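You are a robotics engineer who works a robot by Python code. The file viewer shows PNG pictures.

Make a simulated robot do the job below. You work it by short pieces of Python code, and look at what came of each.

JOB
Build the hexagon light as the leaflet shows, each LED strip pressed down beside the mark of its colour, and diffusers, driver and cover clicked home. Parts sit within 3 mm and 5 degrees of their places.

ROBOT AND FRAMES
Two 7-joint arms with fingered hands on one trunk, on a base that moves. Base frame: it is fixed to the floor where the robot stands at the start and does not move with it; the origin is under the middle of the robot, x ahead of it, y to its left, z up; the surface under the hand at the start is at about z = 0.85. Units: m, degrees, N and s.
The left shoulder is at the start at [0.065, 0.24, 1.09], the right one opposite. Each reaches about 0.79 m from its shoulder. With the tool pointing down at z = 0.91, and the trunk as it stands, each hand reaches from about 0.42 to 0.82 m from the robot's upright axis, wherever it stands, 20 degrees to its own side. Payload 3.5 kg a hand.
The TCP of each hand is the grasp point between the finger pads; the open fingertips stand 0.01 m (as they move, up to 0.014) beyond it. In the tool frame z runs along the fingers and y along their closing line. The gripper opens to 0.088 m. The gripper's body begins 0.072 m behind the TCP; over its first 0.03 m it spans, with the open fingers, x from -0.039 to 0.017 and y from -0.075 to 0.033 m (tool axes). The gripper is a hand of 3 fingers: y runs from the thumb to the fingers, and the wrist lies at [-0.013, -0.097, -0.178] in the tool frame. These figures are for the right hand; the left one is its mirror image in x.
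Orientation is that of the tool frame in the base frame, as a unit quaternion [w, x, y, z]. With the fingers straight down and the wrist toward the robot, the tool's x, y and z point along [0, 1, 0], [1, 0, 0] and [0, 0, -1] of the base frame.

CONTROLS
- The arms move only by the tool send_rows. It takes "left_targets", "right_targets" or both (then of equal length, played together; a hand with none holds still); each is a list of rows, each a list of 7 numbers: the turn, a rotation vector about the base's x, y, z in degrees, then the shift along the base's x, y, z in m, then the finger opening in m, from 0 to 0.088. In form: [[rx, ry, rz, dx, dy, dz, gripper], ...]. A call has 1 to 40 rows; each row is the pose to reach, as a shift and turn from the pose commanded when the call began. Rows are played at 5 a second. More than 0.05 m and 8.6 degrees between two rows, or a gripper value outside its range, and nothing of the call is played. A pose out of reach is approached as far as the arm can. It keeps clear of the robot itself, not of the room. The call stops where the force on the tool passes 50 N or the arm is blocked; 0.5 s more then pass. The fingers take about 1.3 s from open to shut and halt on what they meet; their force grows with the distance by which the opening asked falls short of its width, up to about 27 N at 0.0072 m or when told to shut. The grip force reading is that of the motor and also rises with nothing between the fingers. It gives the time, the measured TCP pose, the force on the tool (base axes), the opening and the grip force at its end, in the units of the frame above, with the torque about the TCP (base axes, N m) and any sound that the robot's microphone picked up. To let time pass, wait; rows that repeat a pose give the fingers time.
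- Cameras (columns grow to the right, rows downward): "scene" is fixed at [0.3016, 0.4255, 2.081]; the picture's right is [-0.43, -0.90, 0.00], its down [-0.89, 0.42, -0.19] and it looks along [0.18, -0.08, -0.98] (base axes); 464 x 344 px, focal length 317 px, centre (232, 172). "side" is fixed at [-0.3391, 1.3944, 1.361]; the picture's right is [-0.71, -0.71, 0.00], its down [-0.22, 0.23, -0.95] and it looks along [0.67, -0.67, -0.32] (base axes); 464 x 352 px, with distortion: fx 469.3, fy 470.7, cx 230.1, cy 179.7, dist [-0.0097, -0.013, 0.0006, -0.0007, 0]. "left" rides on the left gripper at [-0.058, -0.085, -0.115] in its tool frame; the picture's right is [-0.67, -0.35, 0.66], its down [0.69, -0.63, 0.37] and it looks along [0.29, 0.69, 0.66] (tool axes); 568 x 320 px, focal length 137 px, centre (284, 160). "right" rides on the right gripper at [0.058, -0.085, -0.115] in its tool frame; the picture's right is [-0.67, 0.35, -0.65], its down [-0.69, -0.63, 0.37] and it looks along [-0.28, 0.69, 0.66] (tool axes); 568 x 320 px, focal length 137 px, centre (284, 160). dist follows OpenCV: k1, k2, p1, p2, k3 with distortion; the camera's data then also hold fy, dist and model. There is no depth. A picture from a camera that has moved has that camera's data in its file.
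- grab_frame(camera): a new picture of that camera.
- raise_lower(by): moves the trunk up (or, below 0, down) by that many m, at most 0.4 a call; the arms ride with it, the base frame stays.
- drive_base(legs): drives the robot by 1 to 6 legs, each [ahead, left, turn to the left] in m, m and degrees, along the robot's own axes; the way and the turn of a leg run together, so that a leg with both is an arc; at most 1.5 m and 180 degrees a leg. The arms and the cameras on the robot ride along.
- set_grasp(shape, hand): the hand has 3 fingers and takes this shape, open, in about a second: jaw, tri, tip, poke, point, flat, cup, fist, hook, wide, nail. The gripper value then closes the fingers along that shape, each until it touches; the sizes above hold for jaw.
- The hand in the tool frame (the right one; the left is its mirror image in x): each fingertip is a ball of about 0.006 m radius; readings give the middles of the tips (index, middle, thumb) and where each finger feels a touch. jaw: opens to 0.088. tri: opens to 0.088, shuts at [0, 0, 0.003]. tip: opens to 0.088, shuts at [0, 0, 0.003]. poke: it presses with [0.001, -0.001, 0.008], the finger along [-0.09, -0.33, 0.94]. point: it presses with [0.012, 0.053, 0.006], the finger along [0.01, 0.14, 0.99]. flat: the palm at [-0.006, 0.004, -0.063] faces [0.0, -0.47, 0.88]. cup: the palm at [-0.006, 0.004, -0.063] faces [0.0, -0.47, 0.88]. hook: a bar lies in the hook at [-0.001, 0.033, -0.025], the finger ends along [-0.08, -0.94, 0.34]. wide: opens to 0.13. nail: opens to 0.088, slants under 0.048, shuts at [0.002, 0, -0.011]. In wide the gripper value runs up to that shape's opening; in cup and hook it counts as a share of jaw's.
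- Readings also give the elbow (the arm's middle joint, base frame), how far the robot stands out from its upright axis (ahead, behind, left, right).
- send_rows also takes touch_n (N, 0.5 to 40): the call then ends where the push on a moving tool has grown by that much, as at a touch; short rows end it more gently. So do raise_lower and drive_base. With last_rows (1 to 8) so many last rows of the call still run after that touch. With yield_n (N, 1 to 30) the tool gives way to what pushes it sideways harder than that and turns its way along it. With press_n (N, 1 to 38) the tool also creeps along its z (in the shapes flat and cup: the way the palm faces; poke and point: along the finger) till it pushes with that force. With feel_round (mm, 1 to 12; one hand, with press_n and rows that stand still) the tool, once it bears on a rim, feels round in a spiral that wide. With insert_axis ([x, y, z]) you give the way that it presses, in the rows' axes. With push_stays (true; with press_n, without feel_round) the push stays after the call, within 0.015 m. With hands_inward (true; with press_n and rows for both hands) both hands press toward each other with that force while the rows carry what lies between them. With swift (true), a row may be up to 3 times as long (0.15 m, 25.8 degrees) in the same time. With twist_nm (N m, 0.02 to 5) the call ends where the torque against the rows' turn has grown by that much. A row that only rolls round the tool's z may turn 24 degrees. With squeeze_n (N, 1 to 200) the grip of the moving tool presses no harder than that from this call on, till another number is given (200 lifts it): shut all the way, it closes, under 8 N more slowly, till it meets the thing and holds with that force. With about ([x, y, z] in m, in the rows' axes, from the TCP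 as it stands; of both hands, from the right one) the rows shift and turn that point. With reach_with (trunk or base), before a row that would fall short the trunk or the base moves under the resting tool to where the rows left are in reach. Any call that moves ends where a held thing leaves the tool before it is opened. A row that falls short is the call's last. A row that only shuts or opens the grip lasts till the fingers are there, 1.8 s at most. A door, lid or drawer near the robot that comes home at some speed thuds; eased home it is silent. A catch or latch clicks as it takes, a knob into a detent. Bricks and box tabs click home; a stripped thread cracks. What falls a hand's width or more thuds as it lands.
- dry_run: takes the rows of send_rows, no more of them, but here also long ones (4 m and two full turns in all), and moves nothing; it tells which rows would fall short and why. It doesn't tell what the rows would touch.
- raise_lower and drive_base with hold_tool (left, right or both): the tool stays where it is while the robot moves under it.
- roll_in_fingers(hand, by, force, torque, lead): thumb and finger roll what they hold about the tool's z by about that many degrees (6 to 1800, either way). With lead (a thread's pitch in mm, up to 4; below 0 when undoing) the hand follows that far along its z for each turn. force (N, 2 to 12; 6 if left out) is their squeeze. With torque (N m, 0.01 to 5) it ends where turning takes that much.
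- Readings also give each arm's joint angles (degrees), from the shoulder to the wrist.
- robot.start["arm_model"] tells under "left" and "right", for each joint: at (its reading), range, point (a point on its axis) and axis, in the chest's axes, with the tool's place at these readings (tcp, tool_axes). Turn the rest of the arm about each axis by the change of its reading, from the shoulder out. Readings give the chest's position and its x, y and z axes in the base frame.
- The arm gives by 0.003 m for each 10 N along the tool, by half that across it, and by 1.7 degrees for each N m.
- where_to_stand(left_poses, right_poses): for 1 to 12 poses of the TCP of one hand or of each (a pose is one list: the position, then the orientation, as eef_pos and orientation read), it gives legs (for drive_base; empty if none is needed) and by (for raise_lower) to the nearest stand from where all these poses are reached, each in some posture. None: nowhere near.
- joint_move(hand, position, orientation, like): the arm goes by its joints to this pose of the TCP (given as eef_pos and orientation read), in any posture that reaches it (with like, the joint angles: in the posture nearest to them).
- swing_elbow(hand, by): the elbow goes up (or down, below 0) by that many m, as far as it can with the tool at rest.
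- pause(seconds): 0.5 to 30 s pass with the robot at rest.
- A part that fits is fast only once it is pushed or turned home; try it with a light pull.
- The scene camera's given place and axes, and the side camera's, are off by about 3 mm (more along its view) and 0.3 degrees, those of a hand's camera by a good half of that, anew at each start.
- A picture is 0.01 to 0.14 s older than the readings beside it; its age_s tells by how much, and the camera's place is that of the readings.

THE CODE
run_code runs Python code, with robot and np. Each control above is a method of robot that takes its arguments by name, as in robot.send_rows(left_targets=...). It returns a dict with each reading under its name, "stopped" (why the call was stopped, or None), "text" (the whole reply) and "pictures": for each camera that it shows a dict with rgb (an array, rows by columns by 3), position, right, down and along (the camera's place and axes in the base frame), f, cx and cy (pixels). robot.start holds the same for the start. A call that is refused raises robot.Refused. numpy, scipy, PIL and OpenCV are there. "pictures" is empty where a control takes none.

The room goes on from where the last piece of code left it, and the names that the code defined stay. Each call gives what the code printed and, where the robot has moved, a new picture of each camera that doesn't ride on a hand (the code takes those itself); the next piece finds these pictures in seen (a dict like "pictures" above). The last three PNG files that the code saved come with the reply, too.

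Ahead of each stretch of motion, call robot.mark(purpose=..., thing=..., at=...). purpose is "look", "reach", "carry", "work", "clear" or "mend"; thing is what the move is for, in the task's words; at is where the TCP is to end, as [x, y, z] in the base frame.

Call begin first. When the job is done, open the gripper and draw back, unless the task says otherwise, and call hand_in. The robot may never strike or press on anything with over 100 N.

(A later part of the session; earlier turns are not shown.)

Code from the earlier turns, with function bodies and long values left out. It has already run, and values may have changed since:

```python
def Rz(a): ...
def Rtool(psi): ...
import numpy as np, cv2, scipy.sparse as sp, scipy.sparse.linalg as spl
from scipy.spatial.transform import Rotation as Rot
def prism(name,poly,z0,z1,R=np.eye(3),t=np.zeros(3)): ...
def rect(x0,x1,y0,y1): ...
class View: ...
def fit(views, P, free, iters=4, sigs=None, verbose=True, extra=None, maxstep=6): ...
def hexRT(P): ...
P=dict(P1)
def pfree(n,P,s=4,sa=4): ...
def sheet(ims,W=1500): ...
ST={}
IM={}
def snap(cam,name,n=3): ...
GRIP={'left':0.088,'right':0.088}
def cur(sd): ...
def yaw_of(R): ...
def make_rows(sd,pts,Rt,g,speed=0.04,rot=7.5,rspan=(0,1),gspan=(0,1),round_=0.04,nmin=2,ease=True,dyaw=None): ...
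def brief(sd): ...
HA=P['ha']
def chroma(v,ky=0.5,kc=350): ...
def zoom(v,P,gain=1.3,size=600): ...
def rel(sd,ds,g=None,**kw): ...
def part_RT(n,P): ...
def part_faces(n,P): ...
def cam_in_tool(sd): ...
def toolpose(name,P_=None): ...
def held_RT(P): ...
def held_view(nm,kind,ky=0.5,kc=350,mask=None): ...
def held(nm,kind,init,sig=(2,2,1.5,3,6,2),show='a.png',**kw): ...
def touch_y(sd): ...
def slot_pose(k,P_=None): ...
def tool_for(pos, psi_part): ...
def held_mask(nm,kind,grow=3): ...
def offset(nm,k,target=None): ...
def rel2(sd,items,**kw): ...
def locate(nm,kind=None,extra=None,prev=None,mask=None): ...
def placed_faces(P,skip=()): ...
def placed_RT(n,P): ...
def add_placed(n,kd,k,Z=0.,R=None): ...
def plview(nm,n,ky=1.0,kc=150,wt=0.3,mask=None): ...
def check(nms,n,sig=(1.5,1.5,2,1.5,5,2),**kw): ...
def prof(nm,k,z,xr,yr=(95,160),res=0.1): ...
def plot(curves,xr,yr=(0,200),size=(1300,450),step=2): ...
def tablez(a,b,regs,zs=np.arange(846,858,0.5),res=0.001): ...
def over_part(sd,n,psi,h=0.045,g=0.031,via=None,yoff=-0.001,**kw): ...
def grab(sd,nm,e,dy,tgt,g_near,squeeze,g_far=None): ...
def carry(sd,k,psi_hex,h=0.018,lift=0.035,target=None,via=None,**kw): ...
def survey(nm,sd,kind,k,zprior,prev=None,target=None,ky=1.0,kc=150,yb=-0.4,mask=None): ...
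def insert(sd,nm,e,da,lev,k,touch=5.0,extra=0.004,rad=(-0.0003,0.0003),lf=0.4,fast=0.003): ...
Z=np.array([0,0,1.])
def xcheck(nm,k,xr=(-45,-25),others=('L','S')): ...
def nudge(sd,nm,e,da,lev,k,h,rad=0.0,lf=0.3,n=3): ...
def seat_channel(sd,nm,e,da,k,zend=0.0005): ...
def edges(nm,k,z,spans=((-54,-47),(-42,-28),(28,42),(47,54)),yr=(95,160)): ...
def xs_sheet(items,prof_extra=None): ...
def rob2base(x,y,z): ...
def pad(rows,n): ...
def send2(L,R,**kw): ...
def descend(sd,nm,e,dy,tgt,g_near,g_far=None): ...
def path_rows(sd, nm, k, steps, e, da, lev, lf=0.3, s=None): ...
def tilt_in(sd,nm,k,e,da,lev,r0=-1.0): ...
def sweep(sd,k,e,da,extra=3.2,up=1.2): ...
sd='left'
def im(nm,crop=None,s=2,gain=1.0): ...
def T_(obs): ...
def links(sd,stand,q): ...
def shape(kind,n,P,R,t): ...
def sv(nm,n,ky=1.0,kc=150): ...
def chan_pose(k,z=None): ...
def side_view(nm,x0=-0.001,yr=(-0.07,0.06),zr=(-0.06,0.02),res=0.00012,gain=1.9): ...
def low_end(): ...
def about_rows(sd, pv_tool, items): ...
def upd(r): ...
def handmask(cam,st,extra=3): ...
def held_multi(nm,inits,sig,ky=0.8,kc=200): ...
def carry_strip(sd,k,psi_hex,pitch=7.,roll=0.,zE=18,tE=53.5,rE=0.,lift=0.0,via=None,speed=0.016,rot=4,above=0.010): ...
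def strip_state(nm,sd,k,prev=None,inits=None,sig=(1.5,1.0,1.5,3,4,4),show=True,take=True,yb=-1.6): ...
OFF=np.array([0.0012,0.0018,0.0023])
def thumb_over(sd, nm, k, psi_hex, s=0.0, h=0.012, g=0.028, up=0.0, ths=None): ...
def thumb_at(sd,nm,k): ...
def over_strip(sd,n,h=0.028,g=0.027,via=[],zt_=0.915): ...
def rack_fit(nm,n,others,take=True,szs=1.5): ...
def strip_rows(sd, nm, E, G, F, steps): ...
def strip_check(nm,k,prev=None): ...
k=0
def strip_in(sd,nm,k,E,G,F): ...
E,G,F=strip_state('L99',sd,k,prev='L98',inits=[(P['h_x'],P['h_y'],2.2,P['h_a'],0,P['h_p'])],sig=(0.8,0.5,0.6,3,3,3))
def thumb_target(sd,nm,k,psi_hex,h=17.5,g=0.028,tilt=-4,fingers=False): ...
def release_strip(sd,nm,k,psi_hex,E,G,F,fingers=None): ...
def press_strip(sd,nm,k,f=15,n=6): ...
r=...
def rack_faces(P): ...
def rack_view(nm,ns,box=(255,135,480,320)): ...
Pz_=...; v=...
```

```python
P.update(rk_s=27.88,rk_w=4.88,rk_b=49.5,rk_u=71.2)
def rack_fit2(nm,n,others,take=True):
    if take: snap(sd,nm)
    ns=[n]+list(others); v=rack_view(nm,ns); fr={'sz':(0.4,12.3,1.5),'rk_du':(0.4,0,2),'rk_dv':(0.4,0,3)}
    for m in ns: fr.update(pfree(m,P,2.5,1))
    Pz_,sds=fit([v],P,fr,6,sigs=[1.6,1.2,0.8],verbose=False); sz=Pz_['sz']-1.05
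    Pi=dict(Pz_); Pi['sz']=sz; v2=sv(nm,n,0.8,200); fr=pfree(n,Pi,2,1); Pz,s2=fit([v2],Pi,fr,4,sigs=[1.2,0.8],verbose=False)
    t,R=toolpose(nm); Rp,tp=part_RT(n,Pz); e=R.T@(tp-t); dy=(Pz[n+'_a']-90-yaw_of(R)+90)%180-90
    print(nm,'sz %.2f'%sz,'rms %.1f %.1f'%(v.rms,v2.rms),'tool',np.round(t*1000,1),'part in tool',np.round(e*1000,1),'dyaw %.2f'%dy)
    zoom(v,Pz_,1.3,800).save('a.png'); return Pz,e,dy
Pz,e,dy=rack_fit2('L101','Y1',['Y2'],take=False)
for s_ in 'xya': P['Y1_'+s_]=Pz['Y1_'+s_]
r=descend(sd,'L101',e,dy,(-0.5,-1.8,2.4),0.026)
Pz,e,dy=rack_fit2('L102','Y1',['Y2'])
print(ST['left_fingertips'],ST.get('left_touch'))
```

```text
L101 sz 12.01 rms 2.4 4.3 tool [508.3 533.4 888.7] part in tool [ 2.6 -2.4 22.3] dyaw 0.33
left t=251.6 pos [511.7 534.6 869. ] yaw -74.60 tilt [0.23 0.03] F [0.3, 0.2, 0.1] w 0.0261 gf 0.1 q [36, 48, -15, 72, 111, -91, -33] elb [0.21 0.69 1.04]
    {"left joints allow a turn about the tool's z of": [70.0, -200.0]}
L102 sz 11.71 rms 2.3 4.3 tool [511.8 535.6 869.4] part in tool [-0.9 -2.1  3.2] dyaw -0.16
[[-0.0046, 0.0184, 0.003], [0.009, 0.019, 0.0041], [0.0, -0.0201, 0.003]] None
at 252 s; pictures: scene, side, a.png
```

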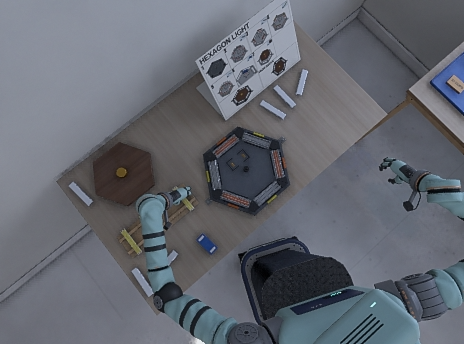

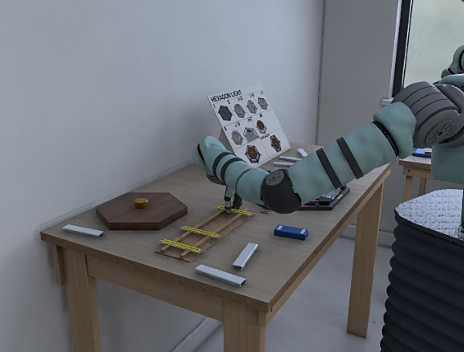

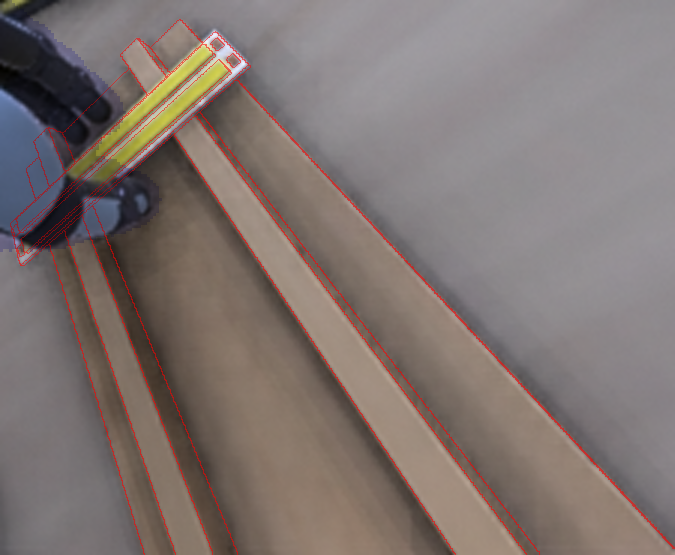

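```python
def pinch_lift(sd,nm,e,thing,k,zt=2.6):
    dz=np.clip(zt*1e-3-e[2],-0.0015,0.0015)
    r=rel(sd,[Z*dz]*3,g=[GRIP[sd],0,0],squeeze_n=3)
    robot.mark(purpose='carry',thing=thing,at=[*slot_pose(k)[0][:2],0.88])
    r=rel(sd,[Z*0.002,Z*0.006,Z*0.012,Z*0.018]); print(ST['left_fingertips'])
    snap(sd,nm)
    v=held_multi(nm,[(e[0]*1000,touch_y(sd)-1.5,2.4,a_,0,0) for a_ in (-3,0,3)],(1.5,0.6,1.0,3,5,3)); zoom(v,P,1.4,650).save('b.png')
    T=ST.get(sd+'_touch'); ok=(not r['stopped']) and T is not None and all(T) and abs(P['h_r'])<5 and abs(P['h_p'])<5 and v.rms<6.5
    print('ok',ok); return ok
k=300
if pinch_lift(sd,'L103',e,'first yellow strip',k):
    r=carry_strip(sd,k,-60,pitch=10.0,roll=-9,zE=16.5,tE=53,rE=1.,lift=0.019,speed=0.026,rot=5,above=0.012)
    if not r['stopped']: E,G,F=strip_state('L104',sd,k,inits=[(P['h_x'],touch_y(sd)-1.4,2.3,P['h_a'],0,P['h_p'])],sig=(0.8,0.5,0.6,3,3,3))
```

```text
left t=253.2 pos [512.3 536.  867.8] yaw -74.60 tilt [0.34 0.05] F [0.6, 0.1, 0.2] w 0.0102 gf 0.0 q [36, 48, -15, 72, 111, -91, -33] elb [0.21 0.69 1.04]
    {'left_mean force': [0.1, 0.42, 0.39], 'right_mean force': [-0.14, -0.05, 0.24], "left joints allow a turn about the tool's z of": [70.0, -200.0]}
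left t=254.3 pos [511.5 534.4 884.4] yaw -74.60 tilt [0.34 0.05] F [0.4, 0.4, -0.2] w 0.0000 gf 2.7 q [36, 49, -15, 74, 112, -93, -31] elb [0.22 0.69 1.04]
    {'left_touch': [[-0.0062, 0.001, 0.0032], [0.0095, -0.0009, 0.0026], [0.0003, -0.0031, 0.0031]], "left joints allow a turn about the tool's z of": [80.0, -200.0]}
[[-0.0042, 0.0057, 0.0045], [0.0091, 0.0043, 0.0029], [-0.0005, -0.0081, 0.0028]]
L103 h_x=-1.20 h_y=-3.35 h_z=2.71 h_a=5.92 h_r=-5.62 h_p=-0.54 rms 6.5
ok False
at 254 s; pictures: scene, side, b.png
```

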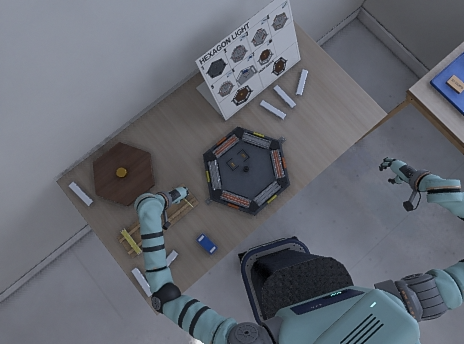

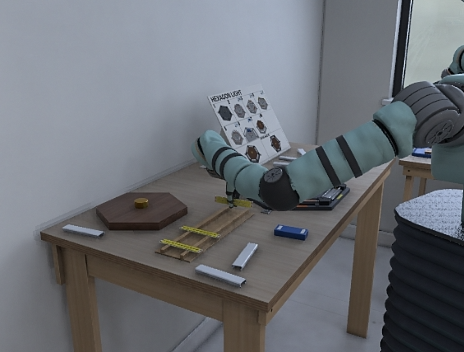

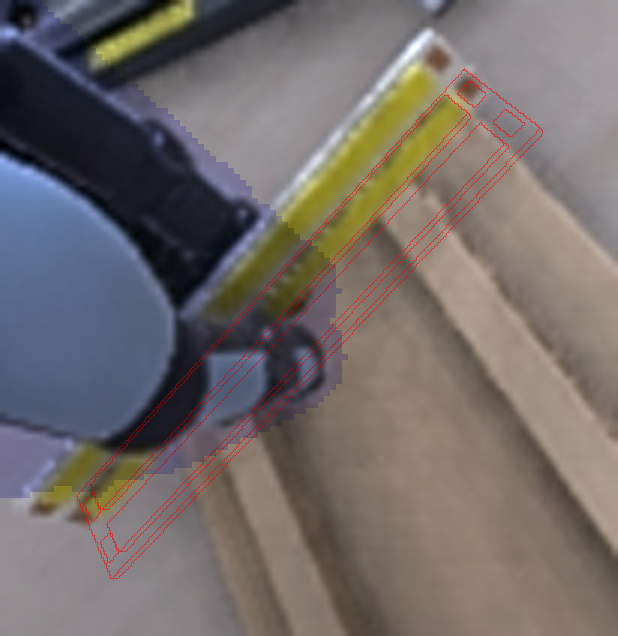

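```python
v=held_multi('L103',[(-1.0,y_,z_,a_,r_,0) for y_,z_ in ((-1.2,-6),(-1.2,-8)) for a_ in (0,) for r_ in (-90,-75)],(1.5,0.7,3,4,10,4)); zoom(v,P,1.6,700).save('a.png')
Rh,th=held_RT(P)
for y in (9,-9): print('   edge',np.round((th+Rh@np.array([0.0,y*1e-3,0]))*1000,1))
print('face normal in tool',np.round(Rh[:,2],2),'axis',np.round(Rh[:,0],3))
snap('side','D103',n=8); im('D103',(205,175,275,225),12,1.7).save('b.png')
```

```text
L103 h_x=-0.24 h_y=-1.20 h_z=-7.66 h_a=2.08 h_r=-80.92 h_p=2.72 rms 6.6
   edge [-0.7 -2.6  1.2]
   edge [  0.2   0.2 -16.5]
face normal in tool [-0.03 -0.99 -0.16] axis [ 0.998 -0.036  0.047]
at 254 s; pictures: a.png, b.png
```

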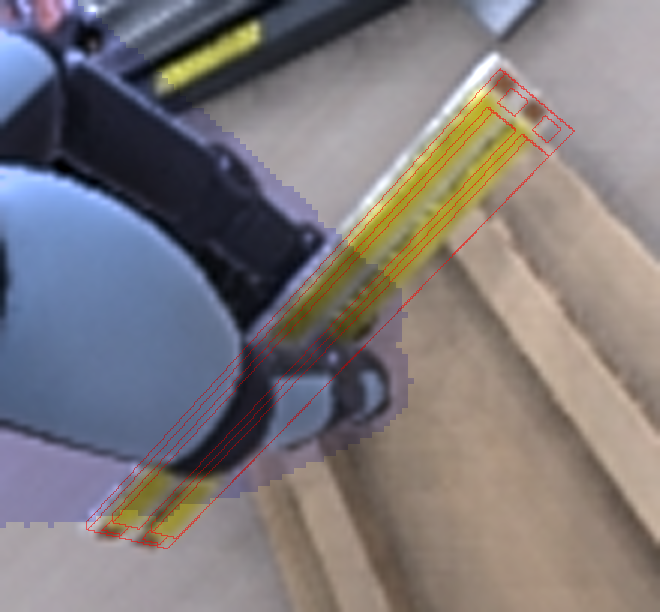

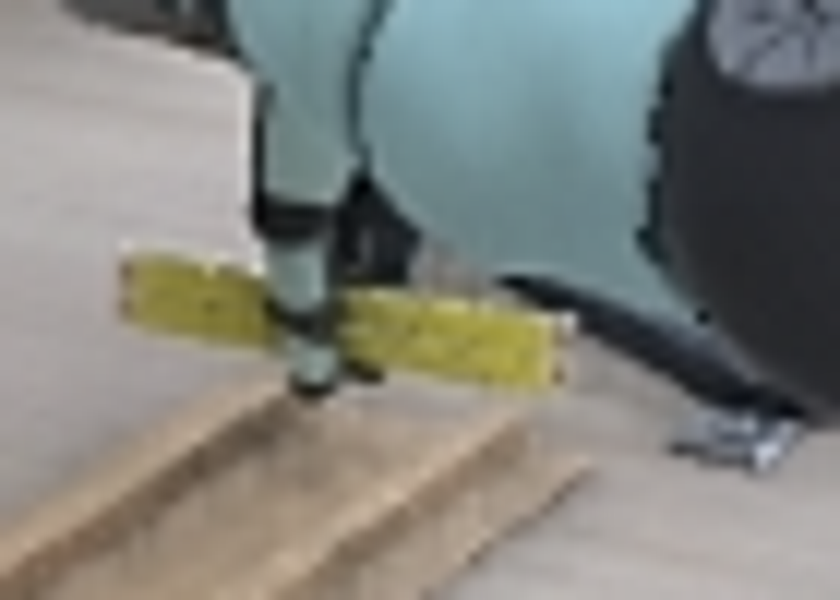

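```python
robot.mark(purpose='mend',thing='first yellow strip',at=[0.512,0.535,0.868])
_,R=cur(sd); ax=R[:,0]; y=R[:,1]*[1,1,0]; PV=(0,-0.001,0.003)
it=[(ax*5,-y*0.002-Z*0.002,0),(ax*11,-y*0.0045-Z*0.006,0),(ax*17,-y*0.007-Z*0.011,0),(ax*22,-y*0.008-Z*0.015,0),(ax*22,-y*0.008-Z*0.0165,0),(ax*22,-y*0.008-Z*0.0165,0),
    (ax*22,-y*0.005-Z*0.0155,0.008),(ax*20,-y*0.004-Z*0.015,0.012),(ax*14,-y*0.002-Z*0.0155,0.018),(ax*7,y*0.001-Z*0.016,0.025),(ax*0,y*0.002-Z*0.0155,0.030)]
rows=about_rows(sd,PV,it)
dr=robot.dry_run(left_targets=[[*map(float,r_),*map(float,d),float(g)] for r_,d,g in rows])['text']; assert 'every row is in reach' in dr,dr
r=rel2(sd,rows)
snap(sd,'L104'); snap('side','D104',n=8)
sheet([im('L104',(250,130,360,230),7,1.6),im('D104',(205,175,275,225),10,1.7)]).save('a.png')
```

```text
left t=257.0 pos [511.4 532.4 868.9] yaw -74.71 tilt [ 0.02 -0.11] F [0.2, 1.1, 0.2] w 0.0236 gf 0.0 q [36, 48, -16, 72, 111, -91, -33] elb [0.21 0.69 1.04]
    {"left joints allow a turn about the tool's z of": [70.0, -200.0]}
at 257 s; pictures: scene, side, a.png
```

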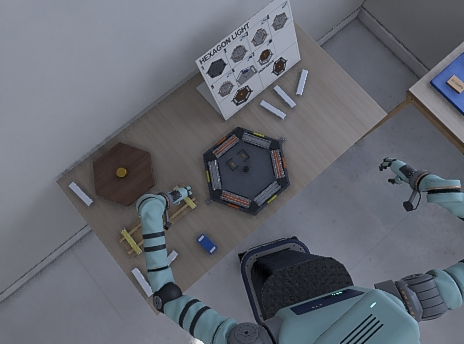

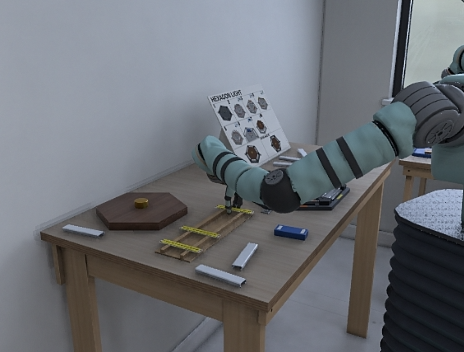

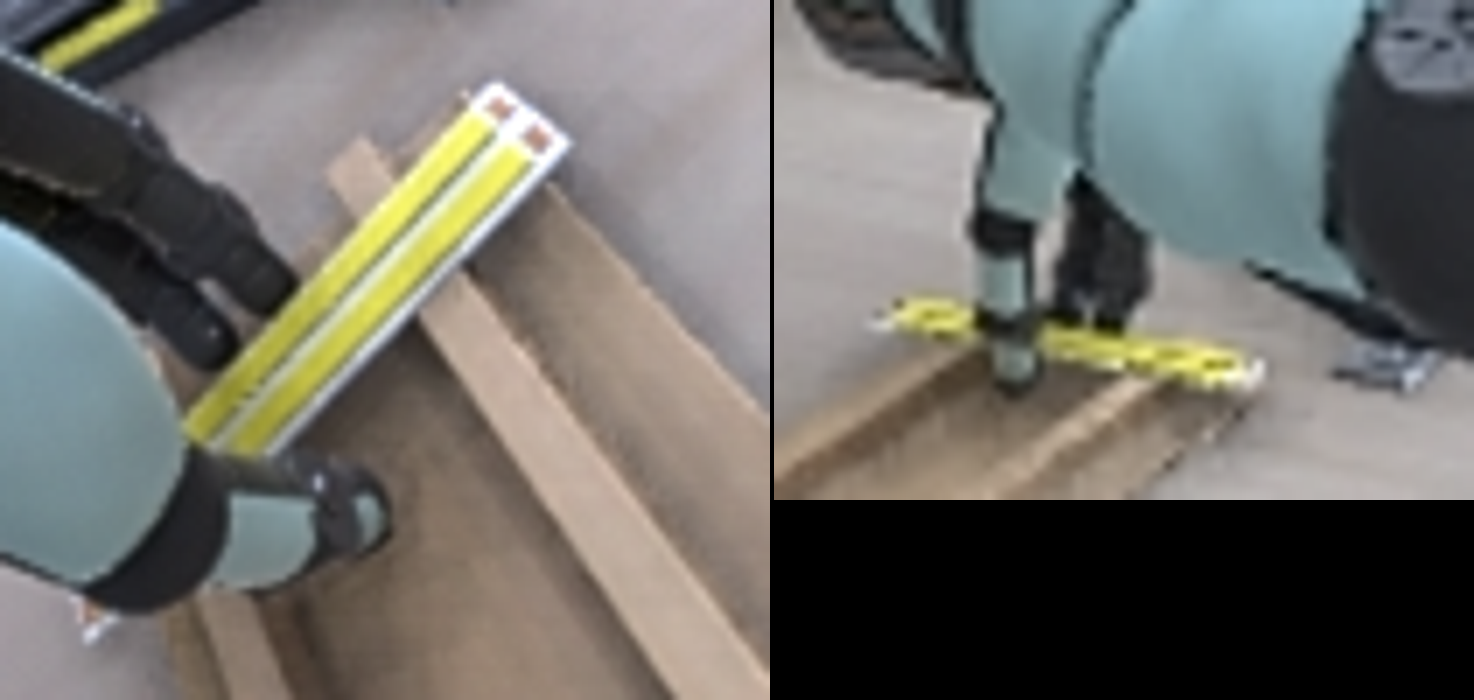

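```python
r=upd(robot.pause(seconds=0.5)); brief(sd)
t,R=toolpose('L104'); c=t+R@np.array([-0.001,0.003,0.003]); P.update(Y1_x=c[0]*1000,Y1_y=c[1]*1000,Y1_a=yaw_of(R)+90+2)
Pz,e,dy=rack_fit2('L105','Y1',['Y2'])
print(ST['left_fingertips'],ST.get('left_touch'))
for nm,n,o,xy in (('L89','O2',['Y2'],None),('L95','O3',['Y3'],None),('L96','O3',['Y3'],None),('L59','O1',['O2'],None)):
    Psave=dict(P)
    if nm=='L89': P.update(Y2_x=470.3,Y2_y=697.2,Y2_a=15.)
    _=rack_fit2(nm,n,o,take=False); P.update(Psave)
_=rack_fit2('L105','Y1',['Y2'],take=False)
```

```text
left t=257.5 pos [511.3 532.1 868.9] yaw -74.94 tilt [ 0.26 -0.2 ] F [-0.4, -0.4, 0.0] w 0.0257 gf 0.1 q [36, 48, -16, 72, 111, -91, -33] elb [0.22 0.69 1.04]
L105 sz 10.25 rms 2.2 4.1 tool [510.2 533.3 869. ] part in tool [-0.   3.   4.2] dyaw 4.78
[[-0.0045, 0.0201, 0.0036], [0.0104, 0.0215, 0.0033], [-0.0004, -0.0223, 0.0031]] None
L89 sz 11.52 rms 6.0 4.8 tool [484.5 632.8 870. ] part in tool [-0.6 -1.6  4. ] dyaw -0.12
L95 sz 10.07 rms 4.0 5.1 tool [457.  730.7 869.1] part in tool [-0.1 -0.8  4.6] dyaw -0.16
L96 sz 11.36 rms 4.1 5.1 tool [456.4 730.5 868.6] part in tool [-0.1  0.7  2.7] dyaw -0.04
L59 sz 11.46 rms 4.6 5.0 tool [500.1 586.5 871.1] part in tool [-3.8  0.   5.1] dyaw -0.12
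L105 sz 10.25 rms 2.2 4.1 tool [510.2 533.3 869. ] part in tool [-0.   3.   4.2] dyaw 4.78
at 258 s; pictures: scene, side, a.png
```

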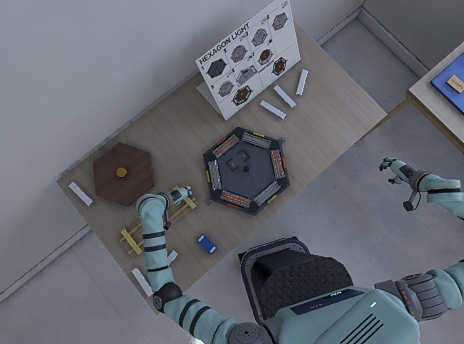

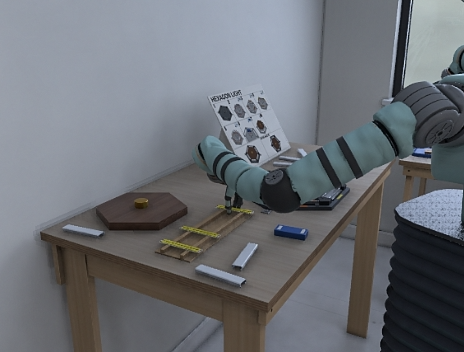

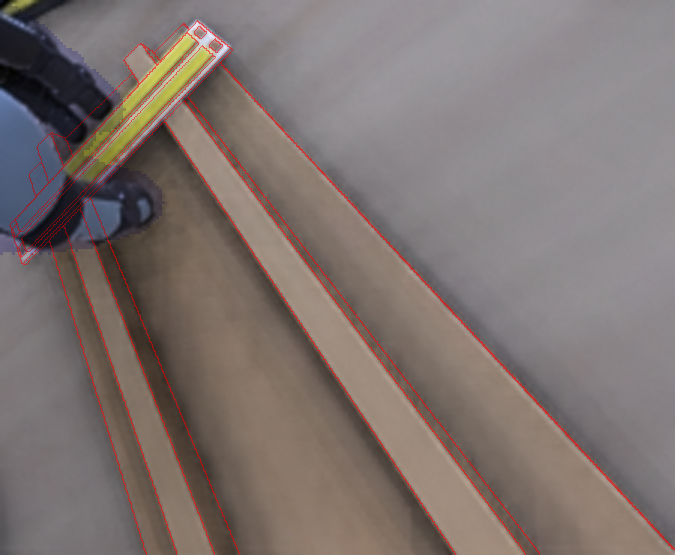

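```python
for s_ in 'xya': P['Y1_'+s_]=Pz['Y1_'+s_]
robot.mark(purpose='reach',thing='first yellow strip',at=[P['Y1_x']*1e-3,P['Y1_y']*1e-3,0.868])
t,R=toolpose('L105'); Rn=Rtool(yaw_of(R)+dy); d=R@e-Rn@np.array([-0.0003,-0.0018,0.0038]); rv=np.array([0,0,dy])
r=rel2(sd,[(rv*0.6,d*0.6,0.030),(rv,d,0.030)])
Pz,e,dy=rack_fit2('L106','Y1',['Y2'])
print(ST['left_fingertips'],ST.get('left_touch'))
```

```text
left t=258.4 pos [514.7 527.5 869.1] yaw -70.19 tilt [0.21 0.15] F [0.4, 0.9, 0.4] w 0.0257 gf 0.0 q [35, 49, -16, 75, 108, -87, -29] elb [0.21 0.69 1.04]
    {"left joints allow a turn about the tool's z of": [70.0, -200.0]}
L106 sz 11.63 rms 2.3 4.3 tool [511.4 528.2 870.5] part in tool [-0.6 -1.8  4.4] dyaw 0.12
[[-0.0045, 0.0201, 0.0036], [0.0104, 0.0215, 0.0033], [-0.0004, -0.0223, 0.0031]] None
at 258 s; pictures: scene, side, a.png
```

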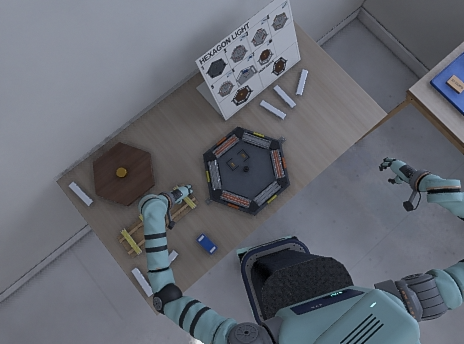

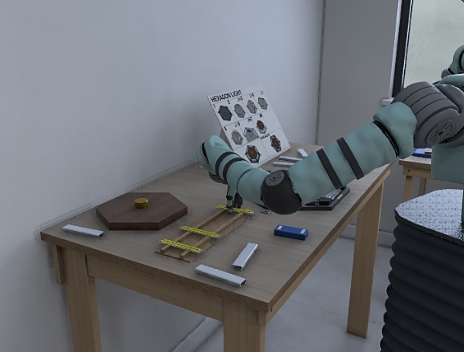

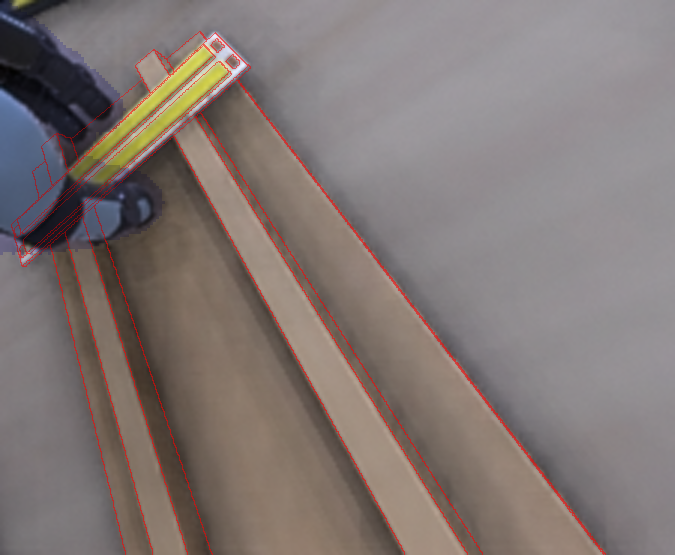

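```python
def pinch_lift(sd,nm,e,thing,k,zt=3.8,gain=0.8):
    dz=np.clip((zt*1e-3-e[2])*gain,-0.0015,0.0015)
    r=rel(sd,[Z*dz]*3,g=[GRIP[sd],0,0],squeeze_n=3)
    T=ST.get(sd+'_touch'); F_=np.array(ST[sd+'_fingertips']); span=((F_[0,1]+F_[1,1])/2-F_[2,1])*1000; print('span %.1f'%span,F_.tolist())
    if not(T is not None and all(T) and span>25.5): snap(sd,nm); im(nm,(250,130,360,230),7,1.6).save('b.png'); print('bad pinch'); return False
    robot.mark(purpose='carry',thing=thing,at=[*slot_pose(k)[0][:2],0.88])
    r=rel(sd,[Z*0.002,Z*0.006,Z*0.012,Z*0.018]); print(ST['left_fingertips'])
    snap(sd,nm)
    v=held_multi(nm,[(e[0]*1000,touch_y(sd)-1.5,2.6,a_,0,0) for a_ in (-3,0,3)],(1.5,0.6,1.0,3,5,3)); zoom(v,P,1.4,650).save('b.png')
    T=ST.get(sd+'_touch'); ok=(not r['stopped']) and T is not None and all(T) and abs(P['h_r'])<5 and abs(P['h_p'])<5 and v.rms<6.0
    print('ok',ok); return ok
k=300
ok=pinch_lift(sd,'L107',e,'first yellow strip',k)
```

```text
left t=259.7 pos [514.1 528.6 867.7] yaw -70.19 tilt [0.21 0.15] F [-0.5, -0.9, 0.3] w 0.0119 gf 3.3 q [35, 49, -16, 74, 108, -87, -29] elb [0.21 0.69 1.04]
    {'left_mean force': [0.06, -0.26, -0.33], 'left_touch': [[-0.0052, 0.0091, 0.003], [0.01, 0.0091, 0.0033], [0.0003, -0.0095, 0.0024]], 'right_mean force': [0.02, 0.06, -0.3], "left joints allow a turn about the tool's z of": [70.0, -200.0]}
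span 28.0 [[-0.0052, 0.0129, 0.0043], [0.0105, 0.0147, 0.0034], [0.0001, -0.0142, 0.0033]]
left t=260.8 pos [513.9 527.6 885.7] yaw -70.19 tilt [0.23 0.04] F [-0.3, 0.2, 0.2] w 0.0126 gf 3.2 q [36, 50, -17, 76, 109, -88, -26] elb [0.22 0.7  1.04]
    {'left_touch': [[-0.0055, 0.009, 0.002], [0.0097, 0.009, 0.0025], [0.0004, -0.0095, 0.0034]], "left joints allow a turn about the tool's z of": [80.0, -200.0]}
[[-0.0052, 0.0129, 0.0043], [0.0101, 0.0136, 0.0038], [0.0001, -0.0142, 0.0033]]
L107 h_x=-0.38 h_y=-1.19 h_z=1.45 h_a=0.21 h_r=-4.91 h_p=2.83 rms 3.6
ok True
at 261 s; pictures: scene, side, b.png
```

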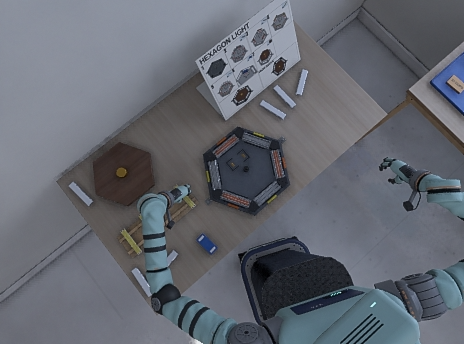

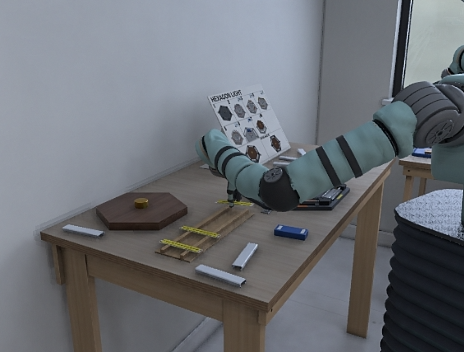

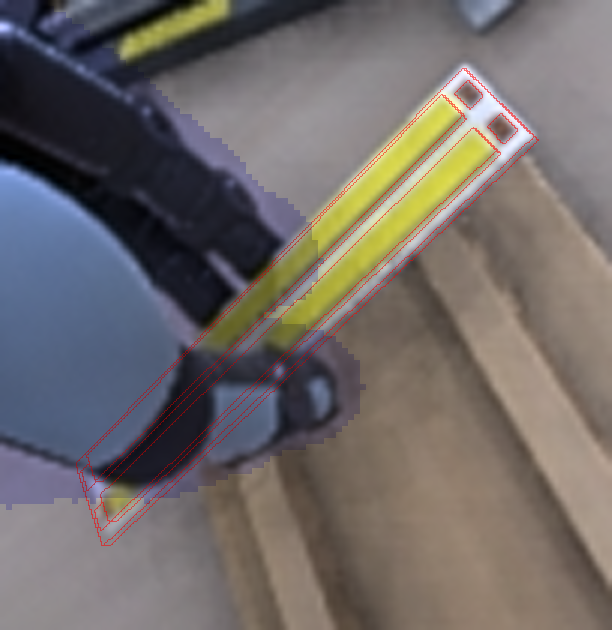

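```python
g=robot.grab_frame(camera='left'); print(g['text'][:200])
snap(sd,'L108')
v=held_multi('L108',[(-0.4,-1.6,z_,0,r_,p_) for z_,r_,p_ in ((2.4,0,0),(1.4,-6,3),(0,-14,4))],(1.5,0.6,1.0,3,5,3))
sheet([im('L107',(255,140,335,222),8,1.5),im('L108',(255,140,335,222),8,1.5)]).save('a.png')
print(np.abs(IM['L107']['rgb']-IM['L108']['rgb'])[140:190,285:335].mean())
```

```text
taken
L108 h_x=-0.61 h_y=-1.31 h_z=1.19 h_a=-1.23 h_r=-4.29 h_p=4.60 rms 3.4
3.5604
at 261 s; pictures: a.png
```

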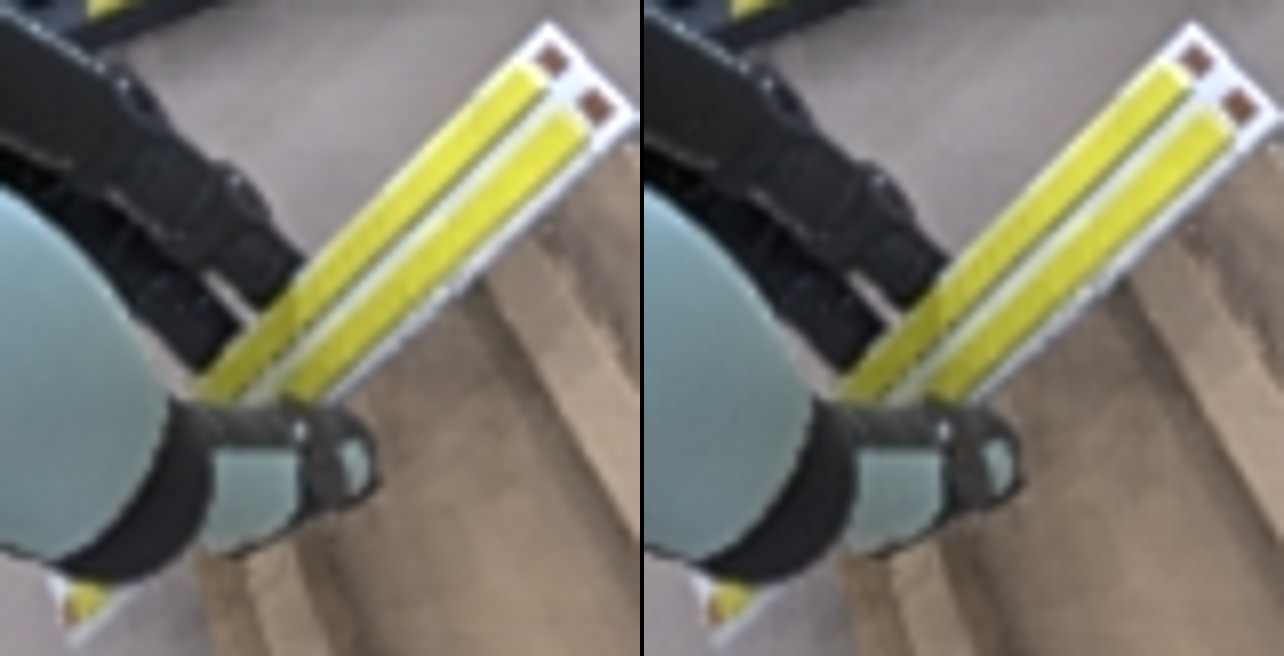

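```python
robot.mark(purpose='mend',thing='first yellow strip',at=[0.514,0.528,0.869])
r=rel(sd,[-Z*0.009,-Z*0.0155,-Z*0.0168,-Z*0.0168,-Z*0.0168],g=[0.009,0.009,0.009,0.026,0.026],squeeze_n=1)
Pz,e,dy=rack_fit2('L109','Y1',['Y2'])
print(ST['left_fingertips'],ST.get('left_touch'))
```

```text
left t=262.9 pos [511.8 528.9 868.8] yaw -70.19 tilt [0.21 0.15] F [1.4, -0.3, -0.1] w 0.0221 gf 0.0 q [35, 49, -17, 75, 108, -87, -29] elb [0.21 0.69 1.03]
    {'left_mean force': [0.23, 0.11, -0.17], 'right_mean force': [0.3, 0.0, 0.41], "left joints allow a turn about the tool's z of": [70.0, -200.0]}
L109 sz 10.70 rms 2.2 4.2 tool [511.8 528.5 869.8] part in tool [-0.7 -1.3  4.6] dyaw -1.86
[[-0.0054, 0.0189, 0.0044], [0.0103, 0.0183, 0.0039], [0.0001, -0.0199, 0.002]] None
at 263 s; pictures: scene, side, a.png
```

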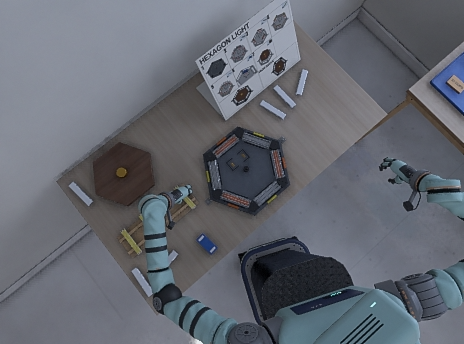

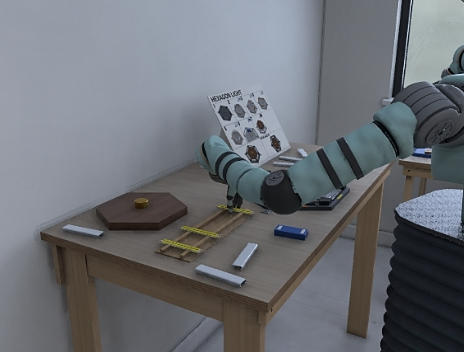

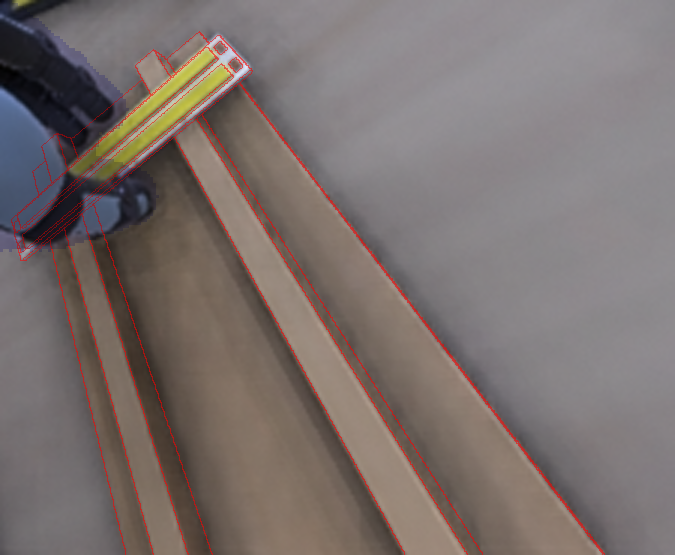

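```python
for s_ in 'xya': P['Y1_'+s_]=Pz['Y1_'+s_]
robot.mark(purpose='reach',thing='first yellow strip',at=[P['Y1_x']*1e-3,P['Y1_y']*1e-3,0.869])
_,R=cur(sd); rv=-2.0*R[:,0]+np.array([0,0,-1.5])
r=rel2(sd,about_rows(sd,(0,-0.001,0.003),[(rv,np.zeros(3),0.026),(rv,np.zeros(3),0.026)]),squeeze_n=3)
def rack_fit3(nm,n,others,take=True):
    # as rack_fit2, but the picture's tilt is fitted too
    if take: snap(sd,nm)
    for i in range(6): P[nm+'e%d'%i]=0.
    ns=[n]+list(others); v=rack_view(nm,ns); fr={'sz':(0.4,12.3,1.5),'rk_du':(0.4,0,2),'rk_dv':(0.4,0,3)}
    for m in ns: fr.update(pfree(m,P,2.5,2))
    fr.update({nm+'e%d'%i:(0.1,0,0.3) for i in (3,4,5)})
    Pz_,sds=fit([v],P,fr,6,sigs=[1.6,1.2,0.8],verbose=False); sz=Pz_['sz']-1.05
    for i in (3,4,5): P[nm+'e%d'%i]=Pz_[nm+'e%d'%i]
    Pi=dict(Pz_); Pi['sz']=sz; v2=sv(nm,n,0.8,200); fr=pfree(n,Pi,2,1); Pz,s2=fit([v2],Pi,fr,4,sigs=[1.2,0.8],verbose=False)
    t,R=toolpose(nm); Rp,tp=part_RT(n,Pz); e=R.T@(tp-t); dy=(Pz[n+'_a']-90-yaw_of(R)+90)%180-90
    print(nm,'sz %.2f'%sz,'tilt err',np.round([P[nm+'e%d'%i] for i in (3,4,5)],2),'rms %.1f %.1f'%(v.rms,v2.rms),'part in tool',np.round(e*1000,1),'dyaw %.2f'%dy,'up in tool',np.round(np.degrees(R.T@Z)[:2],2))
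    zoom(v,Pz_,1.3,700).save('a.png'); return Pz,e,dy
Psave=dict(P)
P.update(Y1_x=510.2,Y1_y=536.5,Y1_a=15.1); _=rack_fit3('L102','Y1',['Y2'],take=False); P.update({k_:Psave[k_] for k_ in ('Y1_x','Y1_y','Y1_a')})
_=rack_fit3('L106','Y1',['Y2'],take=False); _=rack_fit3('L109','Y1',['Y2'],take=False)
Pz,e,dy=rack_fit3('L110','Y1',['Y2'])
print(ST['left_fingertips'],ST.get('left_touch'))
```

```text
left t=263.4 pos [512.3 528.7 868.4] yaw -71.59 tilt [-1.85 -0.76] F [0.1, 0.2, -0.9] w 0.0221 gf 0.1 q [34, 48, -15, 74, 110, -87, -32] elb [0.21 0.69 1.03]
    {"left joints allow a turn about the tool's z of": [70.0, -200.0]}
L102 sz 11.48 tilt err [-0.16  0.16 -0.15] rms 2.3 4.3 part in tool [-0.9 -2.2  3. ] dyaw -0.07 up in tool [-0.11 -0.33]
L106 sz 11.59 tilt err [-0.24  0.09  0.01] rms 2.3 4.3 part in tool [-0.6 -1.9  4.1] dyaw 0.08 up in tool [ 0.01 -0.48]
L109 sz 10.40 tilt err [-0.17  0.18 -0.07] rms 2.2 4.2 part in tool [-0.7 -1.4  4.5] dyaw -1.81 up in tool [-0.08 -0.42]
L110 sz 9.75 tilt err [-0.4   0.2  -0.27] rms 2.2 4.3 part in tool [-1.1 -1.7  4.7] dyaw -1.09 up in tool [0.08 1.76]
[[-0.0054, 0.0189, 0.0044], [0.0103, 0.0183, 0.0039], [0.0001, -0.0199, 0.002]] None
at 263 s; pictures: scene, side, a.png
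```

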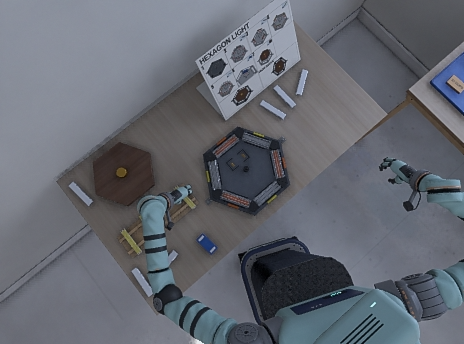

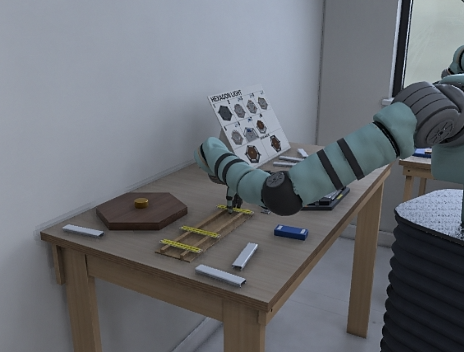

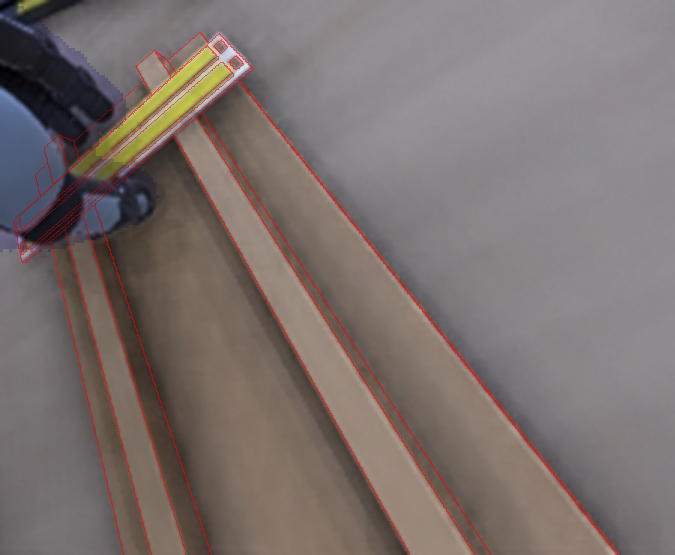

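```python
def pinch_lift(sd,nm,e,thing,k,dz=0.,rack=None):
    r=rel(sd,[Z*dz]*2,g=[0,0],squeeze_n=3)
    T=ST.get(sd+'_touch'); F_=np.array(ST[sd+'_fingertips']); span=((F_[0,1]+F_[1,1])/2-F_[2,1])*1000; print('span %.1f'%span,F_.tolist())
    if rack: rack_fit3(nm+'a',*rack)
    if not(T is not None and all(T) and span>25.5): snap(sd,nm); im(nm,(250,130,360,230),7,1.6).save('b.png'); print('bad pinch'); return False
    robot.mark(purpose='carry',thing=thing,at=[*slot_pose(k)[0][:2],0.88])
    r=rel(sd,[Z*0.002,Z*0.006,Z*0.012,Z*0.018]); print(ST['left_fingertips'])
    snap(sd,nm)
    v=held_multi(nm,[(e[0]*1000,touch_y(sd)-1.5,2.6,a_,0,0) for a_ in (-3,0,3)],(1.5,0.6,1.0,3,5,3)); zoom(v,P,1.4,650).save('b.png')
    T=ST.get(sd+'_touch'); ok=(not r['stopped']) and T is not None and all(T) and abs(P['h_r'])<3.5 and abs(P['h_p'])<3 and v.rms<6.0
    print('ok',ok); return ok
for s_ in 'xya': P['Y1_'+s_]=Pz['Y1_'+s_]
ok=pinch_lift(sd,'L111',e,'first yellow strip',k,rack=('Y1',['Y2']))
```

```text
left t=264.5 pos [514.2 528.6 869.7] yaw -71.59 tilt [-1.83 -0.88] F [0.7, -0.8, -0.3] w 0.0124 gf 3.9 q [34, 48, -15, 74, 110, -87, -32] elb [0.21 0.69 1.03]
    {'left_mean force': [0.05, 0.11, -0.02], 'left_touch': [[-0.0048, 0.009, 0.0039], [0.0096, 0.0087, 0.0028], [0.0002, -0.0091, 0.0034]], 'right_mean force': [-0.11, -0.1, 0.19], "left joints allow a turn about the tool's z of": [70.0, -200.0]}
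span 27.7 [[-0.0053, 0.013, 0.0038], [0.0092, 0.0138, 0.0038], [0.0003, -0.0143, 0.0035]]
L111a sz 10.55 tilt err [-0.31  0.38 -0.04] rms 2.3 4.5 part in tool [-1.1 -0.8  4.2] dyaw -1.36 up in tool [0.13 1.62]
left t=265.8 pos [514.3 528.4 887.8] yaw -71.48 tilt [-1.83 -0.88] F [-1.0, -0.6, -0.5] w 0.0124 gf 3.2 q [35, 50, -15, 76, 111, -88, -29] elb [0.21 0.7  1.04]
    {'left_touch': [[-0.0057, 0.0087, 0.0047], [0.0089, 0.0091, 0.0028], [0.0006, -0.0092, 0.0032]], "left joints allow a turn about the tool's z of": [80.0, -200.0]}
[[-0.0053, 0.013, 0.0038], [0.0092, 0.0138, 0.0038], [0.0003, -0.0143, 0.0035]]
L111 h_x=-0.99 h_y=-1.96 h_z=2.47 h_a=-0.68 h_r=0.95 h_p=-0.24 rms 3.4
ok True
at 266 s; pictures: scene, side, a.png, b.png
```

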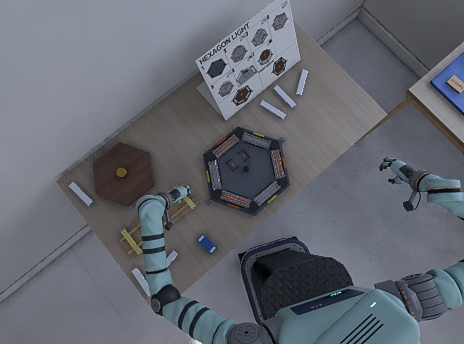

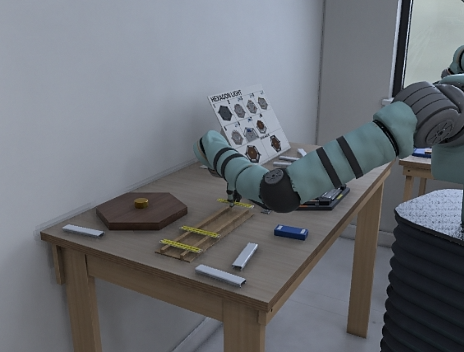

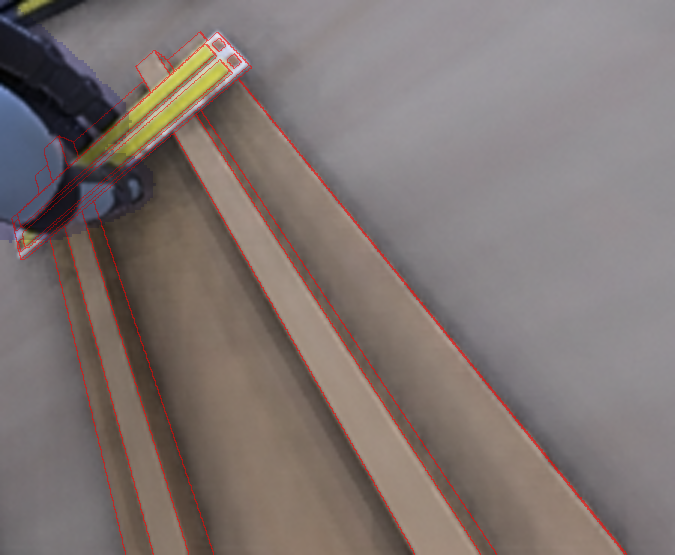

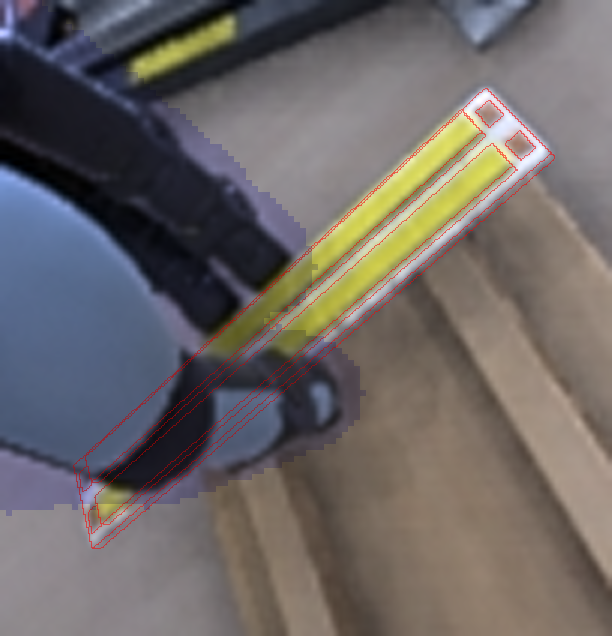

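```python
def final_ok(sd,k,psi_hex,pitch=11):
    c,a=chan_pose(k,0); R0=Rtool(HA+psi_hex); Rt=Rot.from_rotvec(R0[:,1]*np.radians(pitch)).as_matrix()@R0
    t=c+Z*0.016; p,_=cur(sd); rows=make_rows(sd,[[*t[:2],p[2]+0.02],t],Rt,GRIP[sd],speed=0.045,rot=8)
    d=robot.dry_run(**{sd+'_targets':rows})['text']; print(d[:300]); return 'every row is in reach' in d
assert final_ok(sd,300,-60)
r=carry_strip(sd,k,-60,pitch=10.0,roll=-9,zE=16.5,tE=53,rE=1.,lift=0.019,speed=0.026,rot=5,above=0.012)
if not r['stopped']: E,G,F=strip_state('L112',sd,k,inits=[(P['h_x'],touch_y(sd)-1.4,2.5,P['h_a'],0,P['h_p'])],sig=(0.8,0.5,0.6,3,3,3))
```

```text
every row is in reach
left fingertips at the last pose, as now bent (base frame): [[0.601, 0.167, 0.877], [0.611, 0.176, 0.88], [0.585, 0.19, 0.878]]
high end above low end by 19.6 mm
left t=269.4 pos [598.7 178.5 893.5] yaw -45.78 tilt [  0.73 -13.09] F [1.1, -0.3, -0.5] w 0.0124 gf 2.6 q [63, 9, -35, 53, 45, -58, 17] elb [0.29 0.45 1.05]
    {'left_touch': [[-0.0048, 0.0093, 0.0042], [0.0086, 0.0087, 0.003], [0.0001, -0.0097, 0.0035]], "left joints allow a turn about the tool's z of": [30.0, -70.0]}
L112 h_x=-0.93 h_y=-1.89 h_z=2.54 h_a=-0.54 h_r=-0.15 h_p=-0.64 rms 4.4
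L112 cam err [ 0.52  0.84 -1.27 -0.1  -0.05 -0.06] rms 3.6 tool [597.3 179.7 895. ]
low end (r,t,z) [ 0.2 54.4 16.4]  high end [ -0.5 -56.4  37. ] outer edge higher by 2.7  tool [ 1.3 -1.5 29.6] thumb side r sign -1
at 269 s; pictures: scene, side, a.png
```

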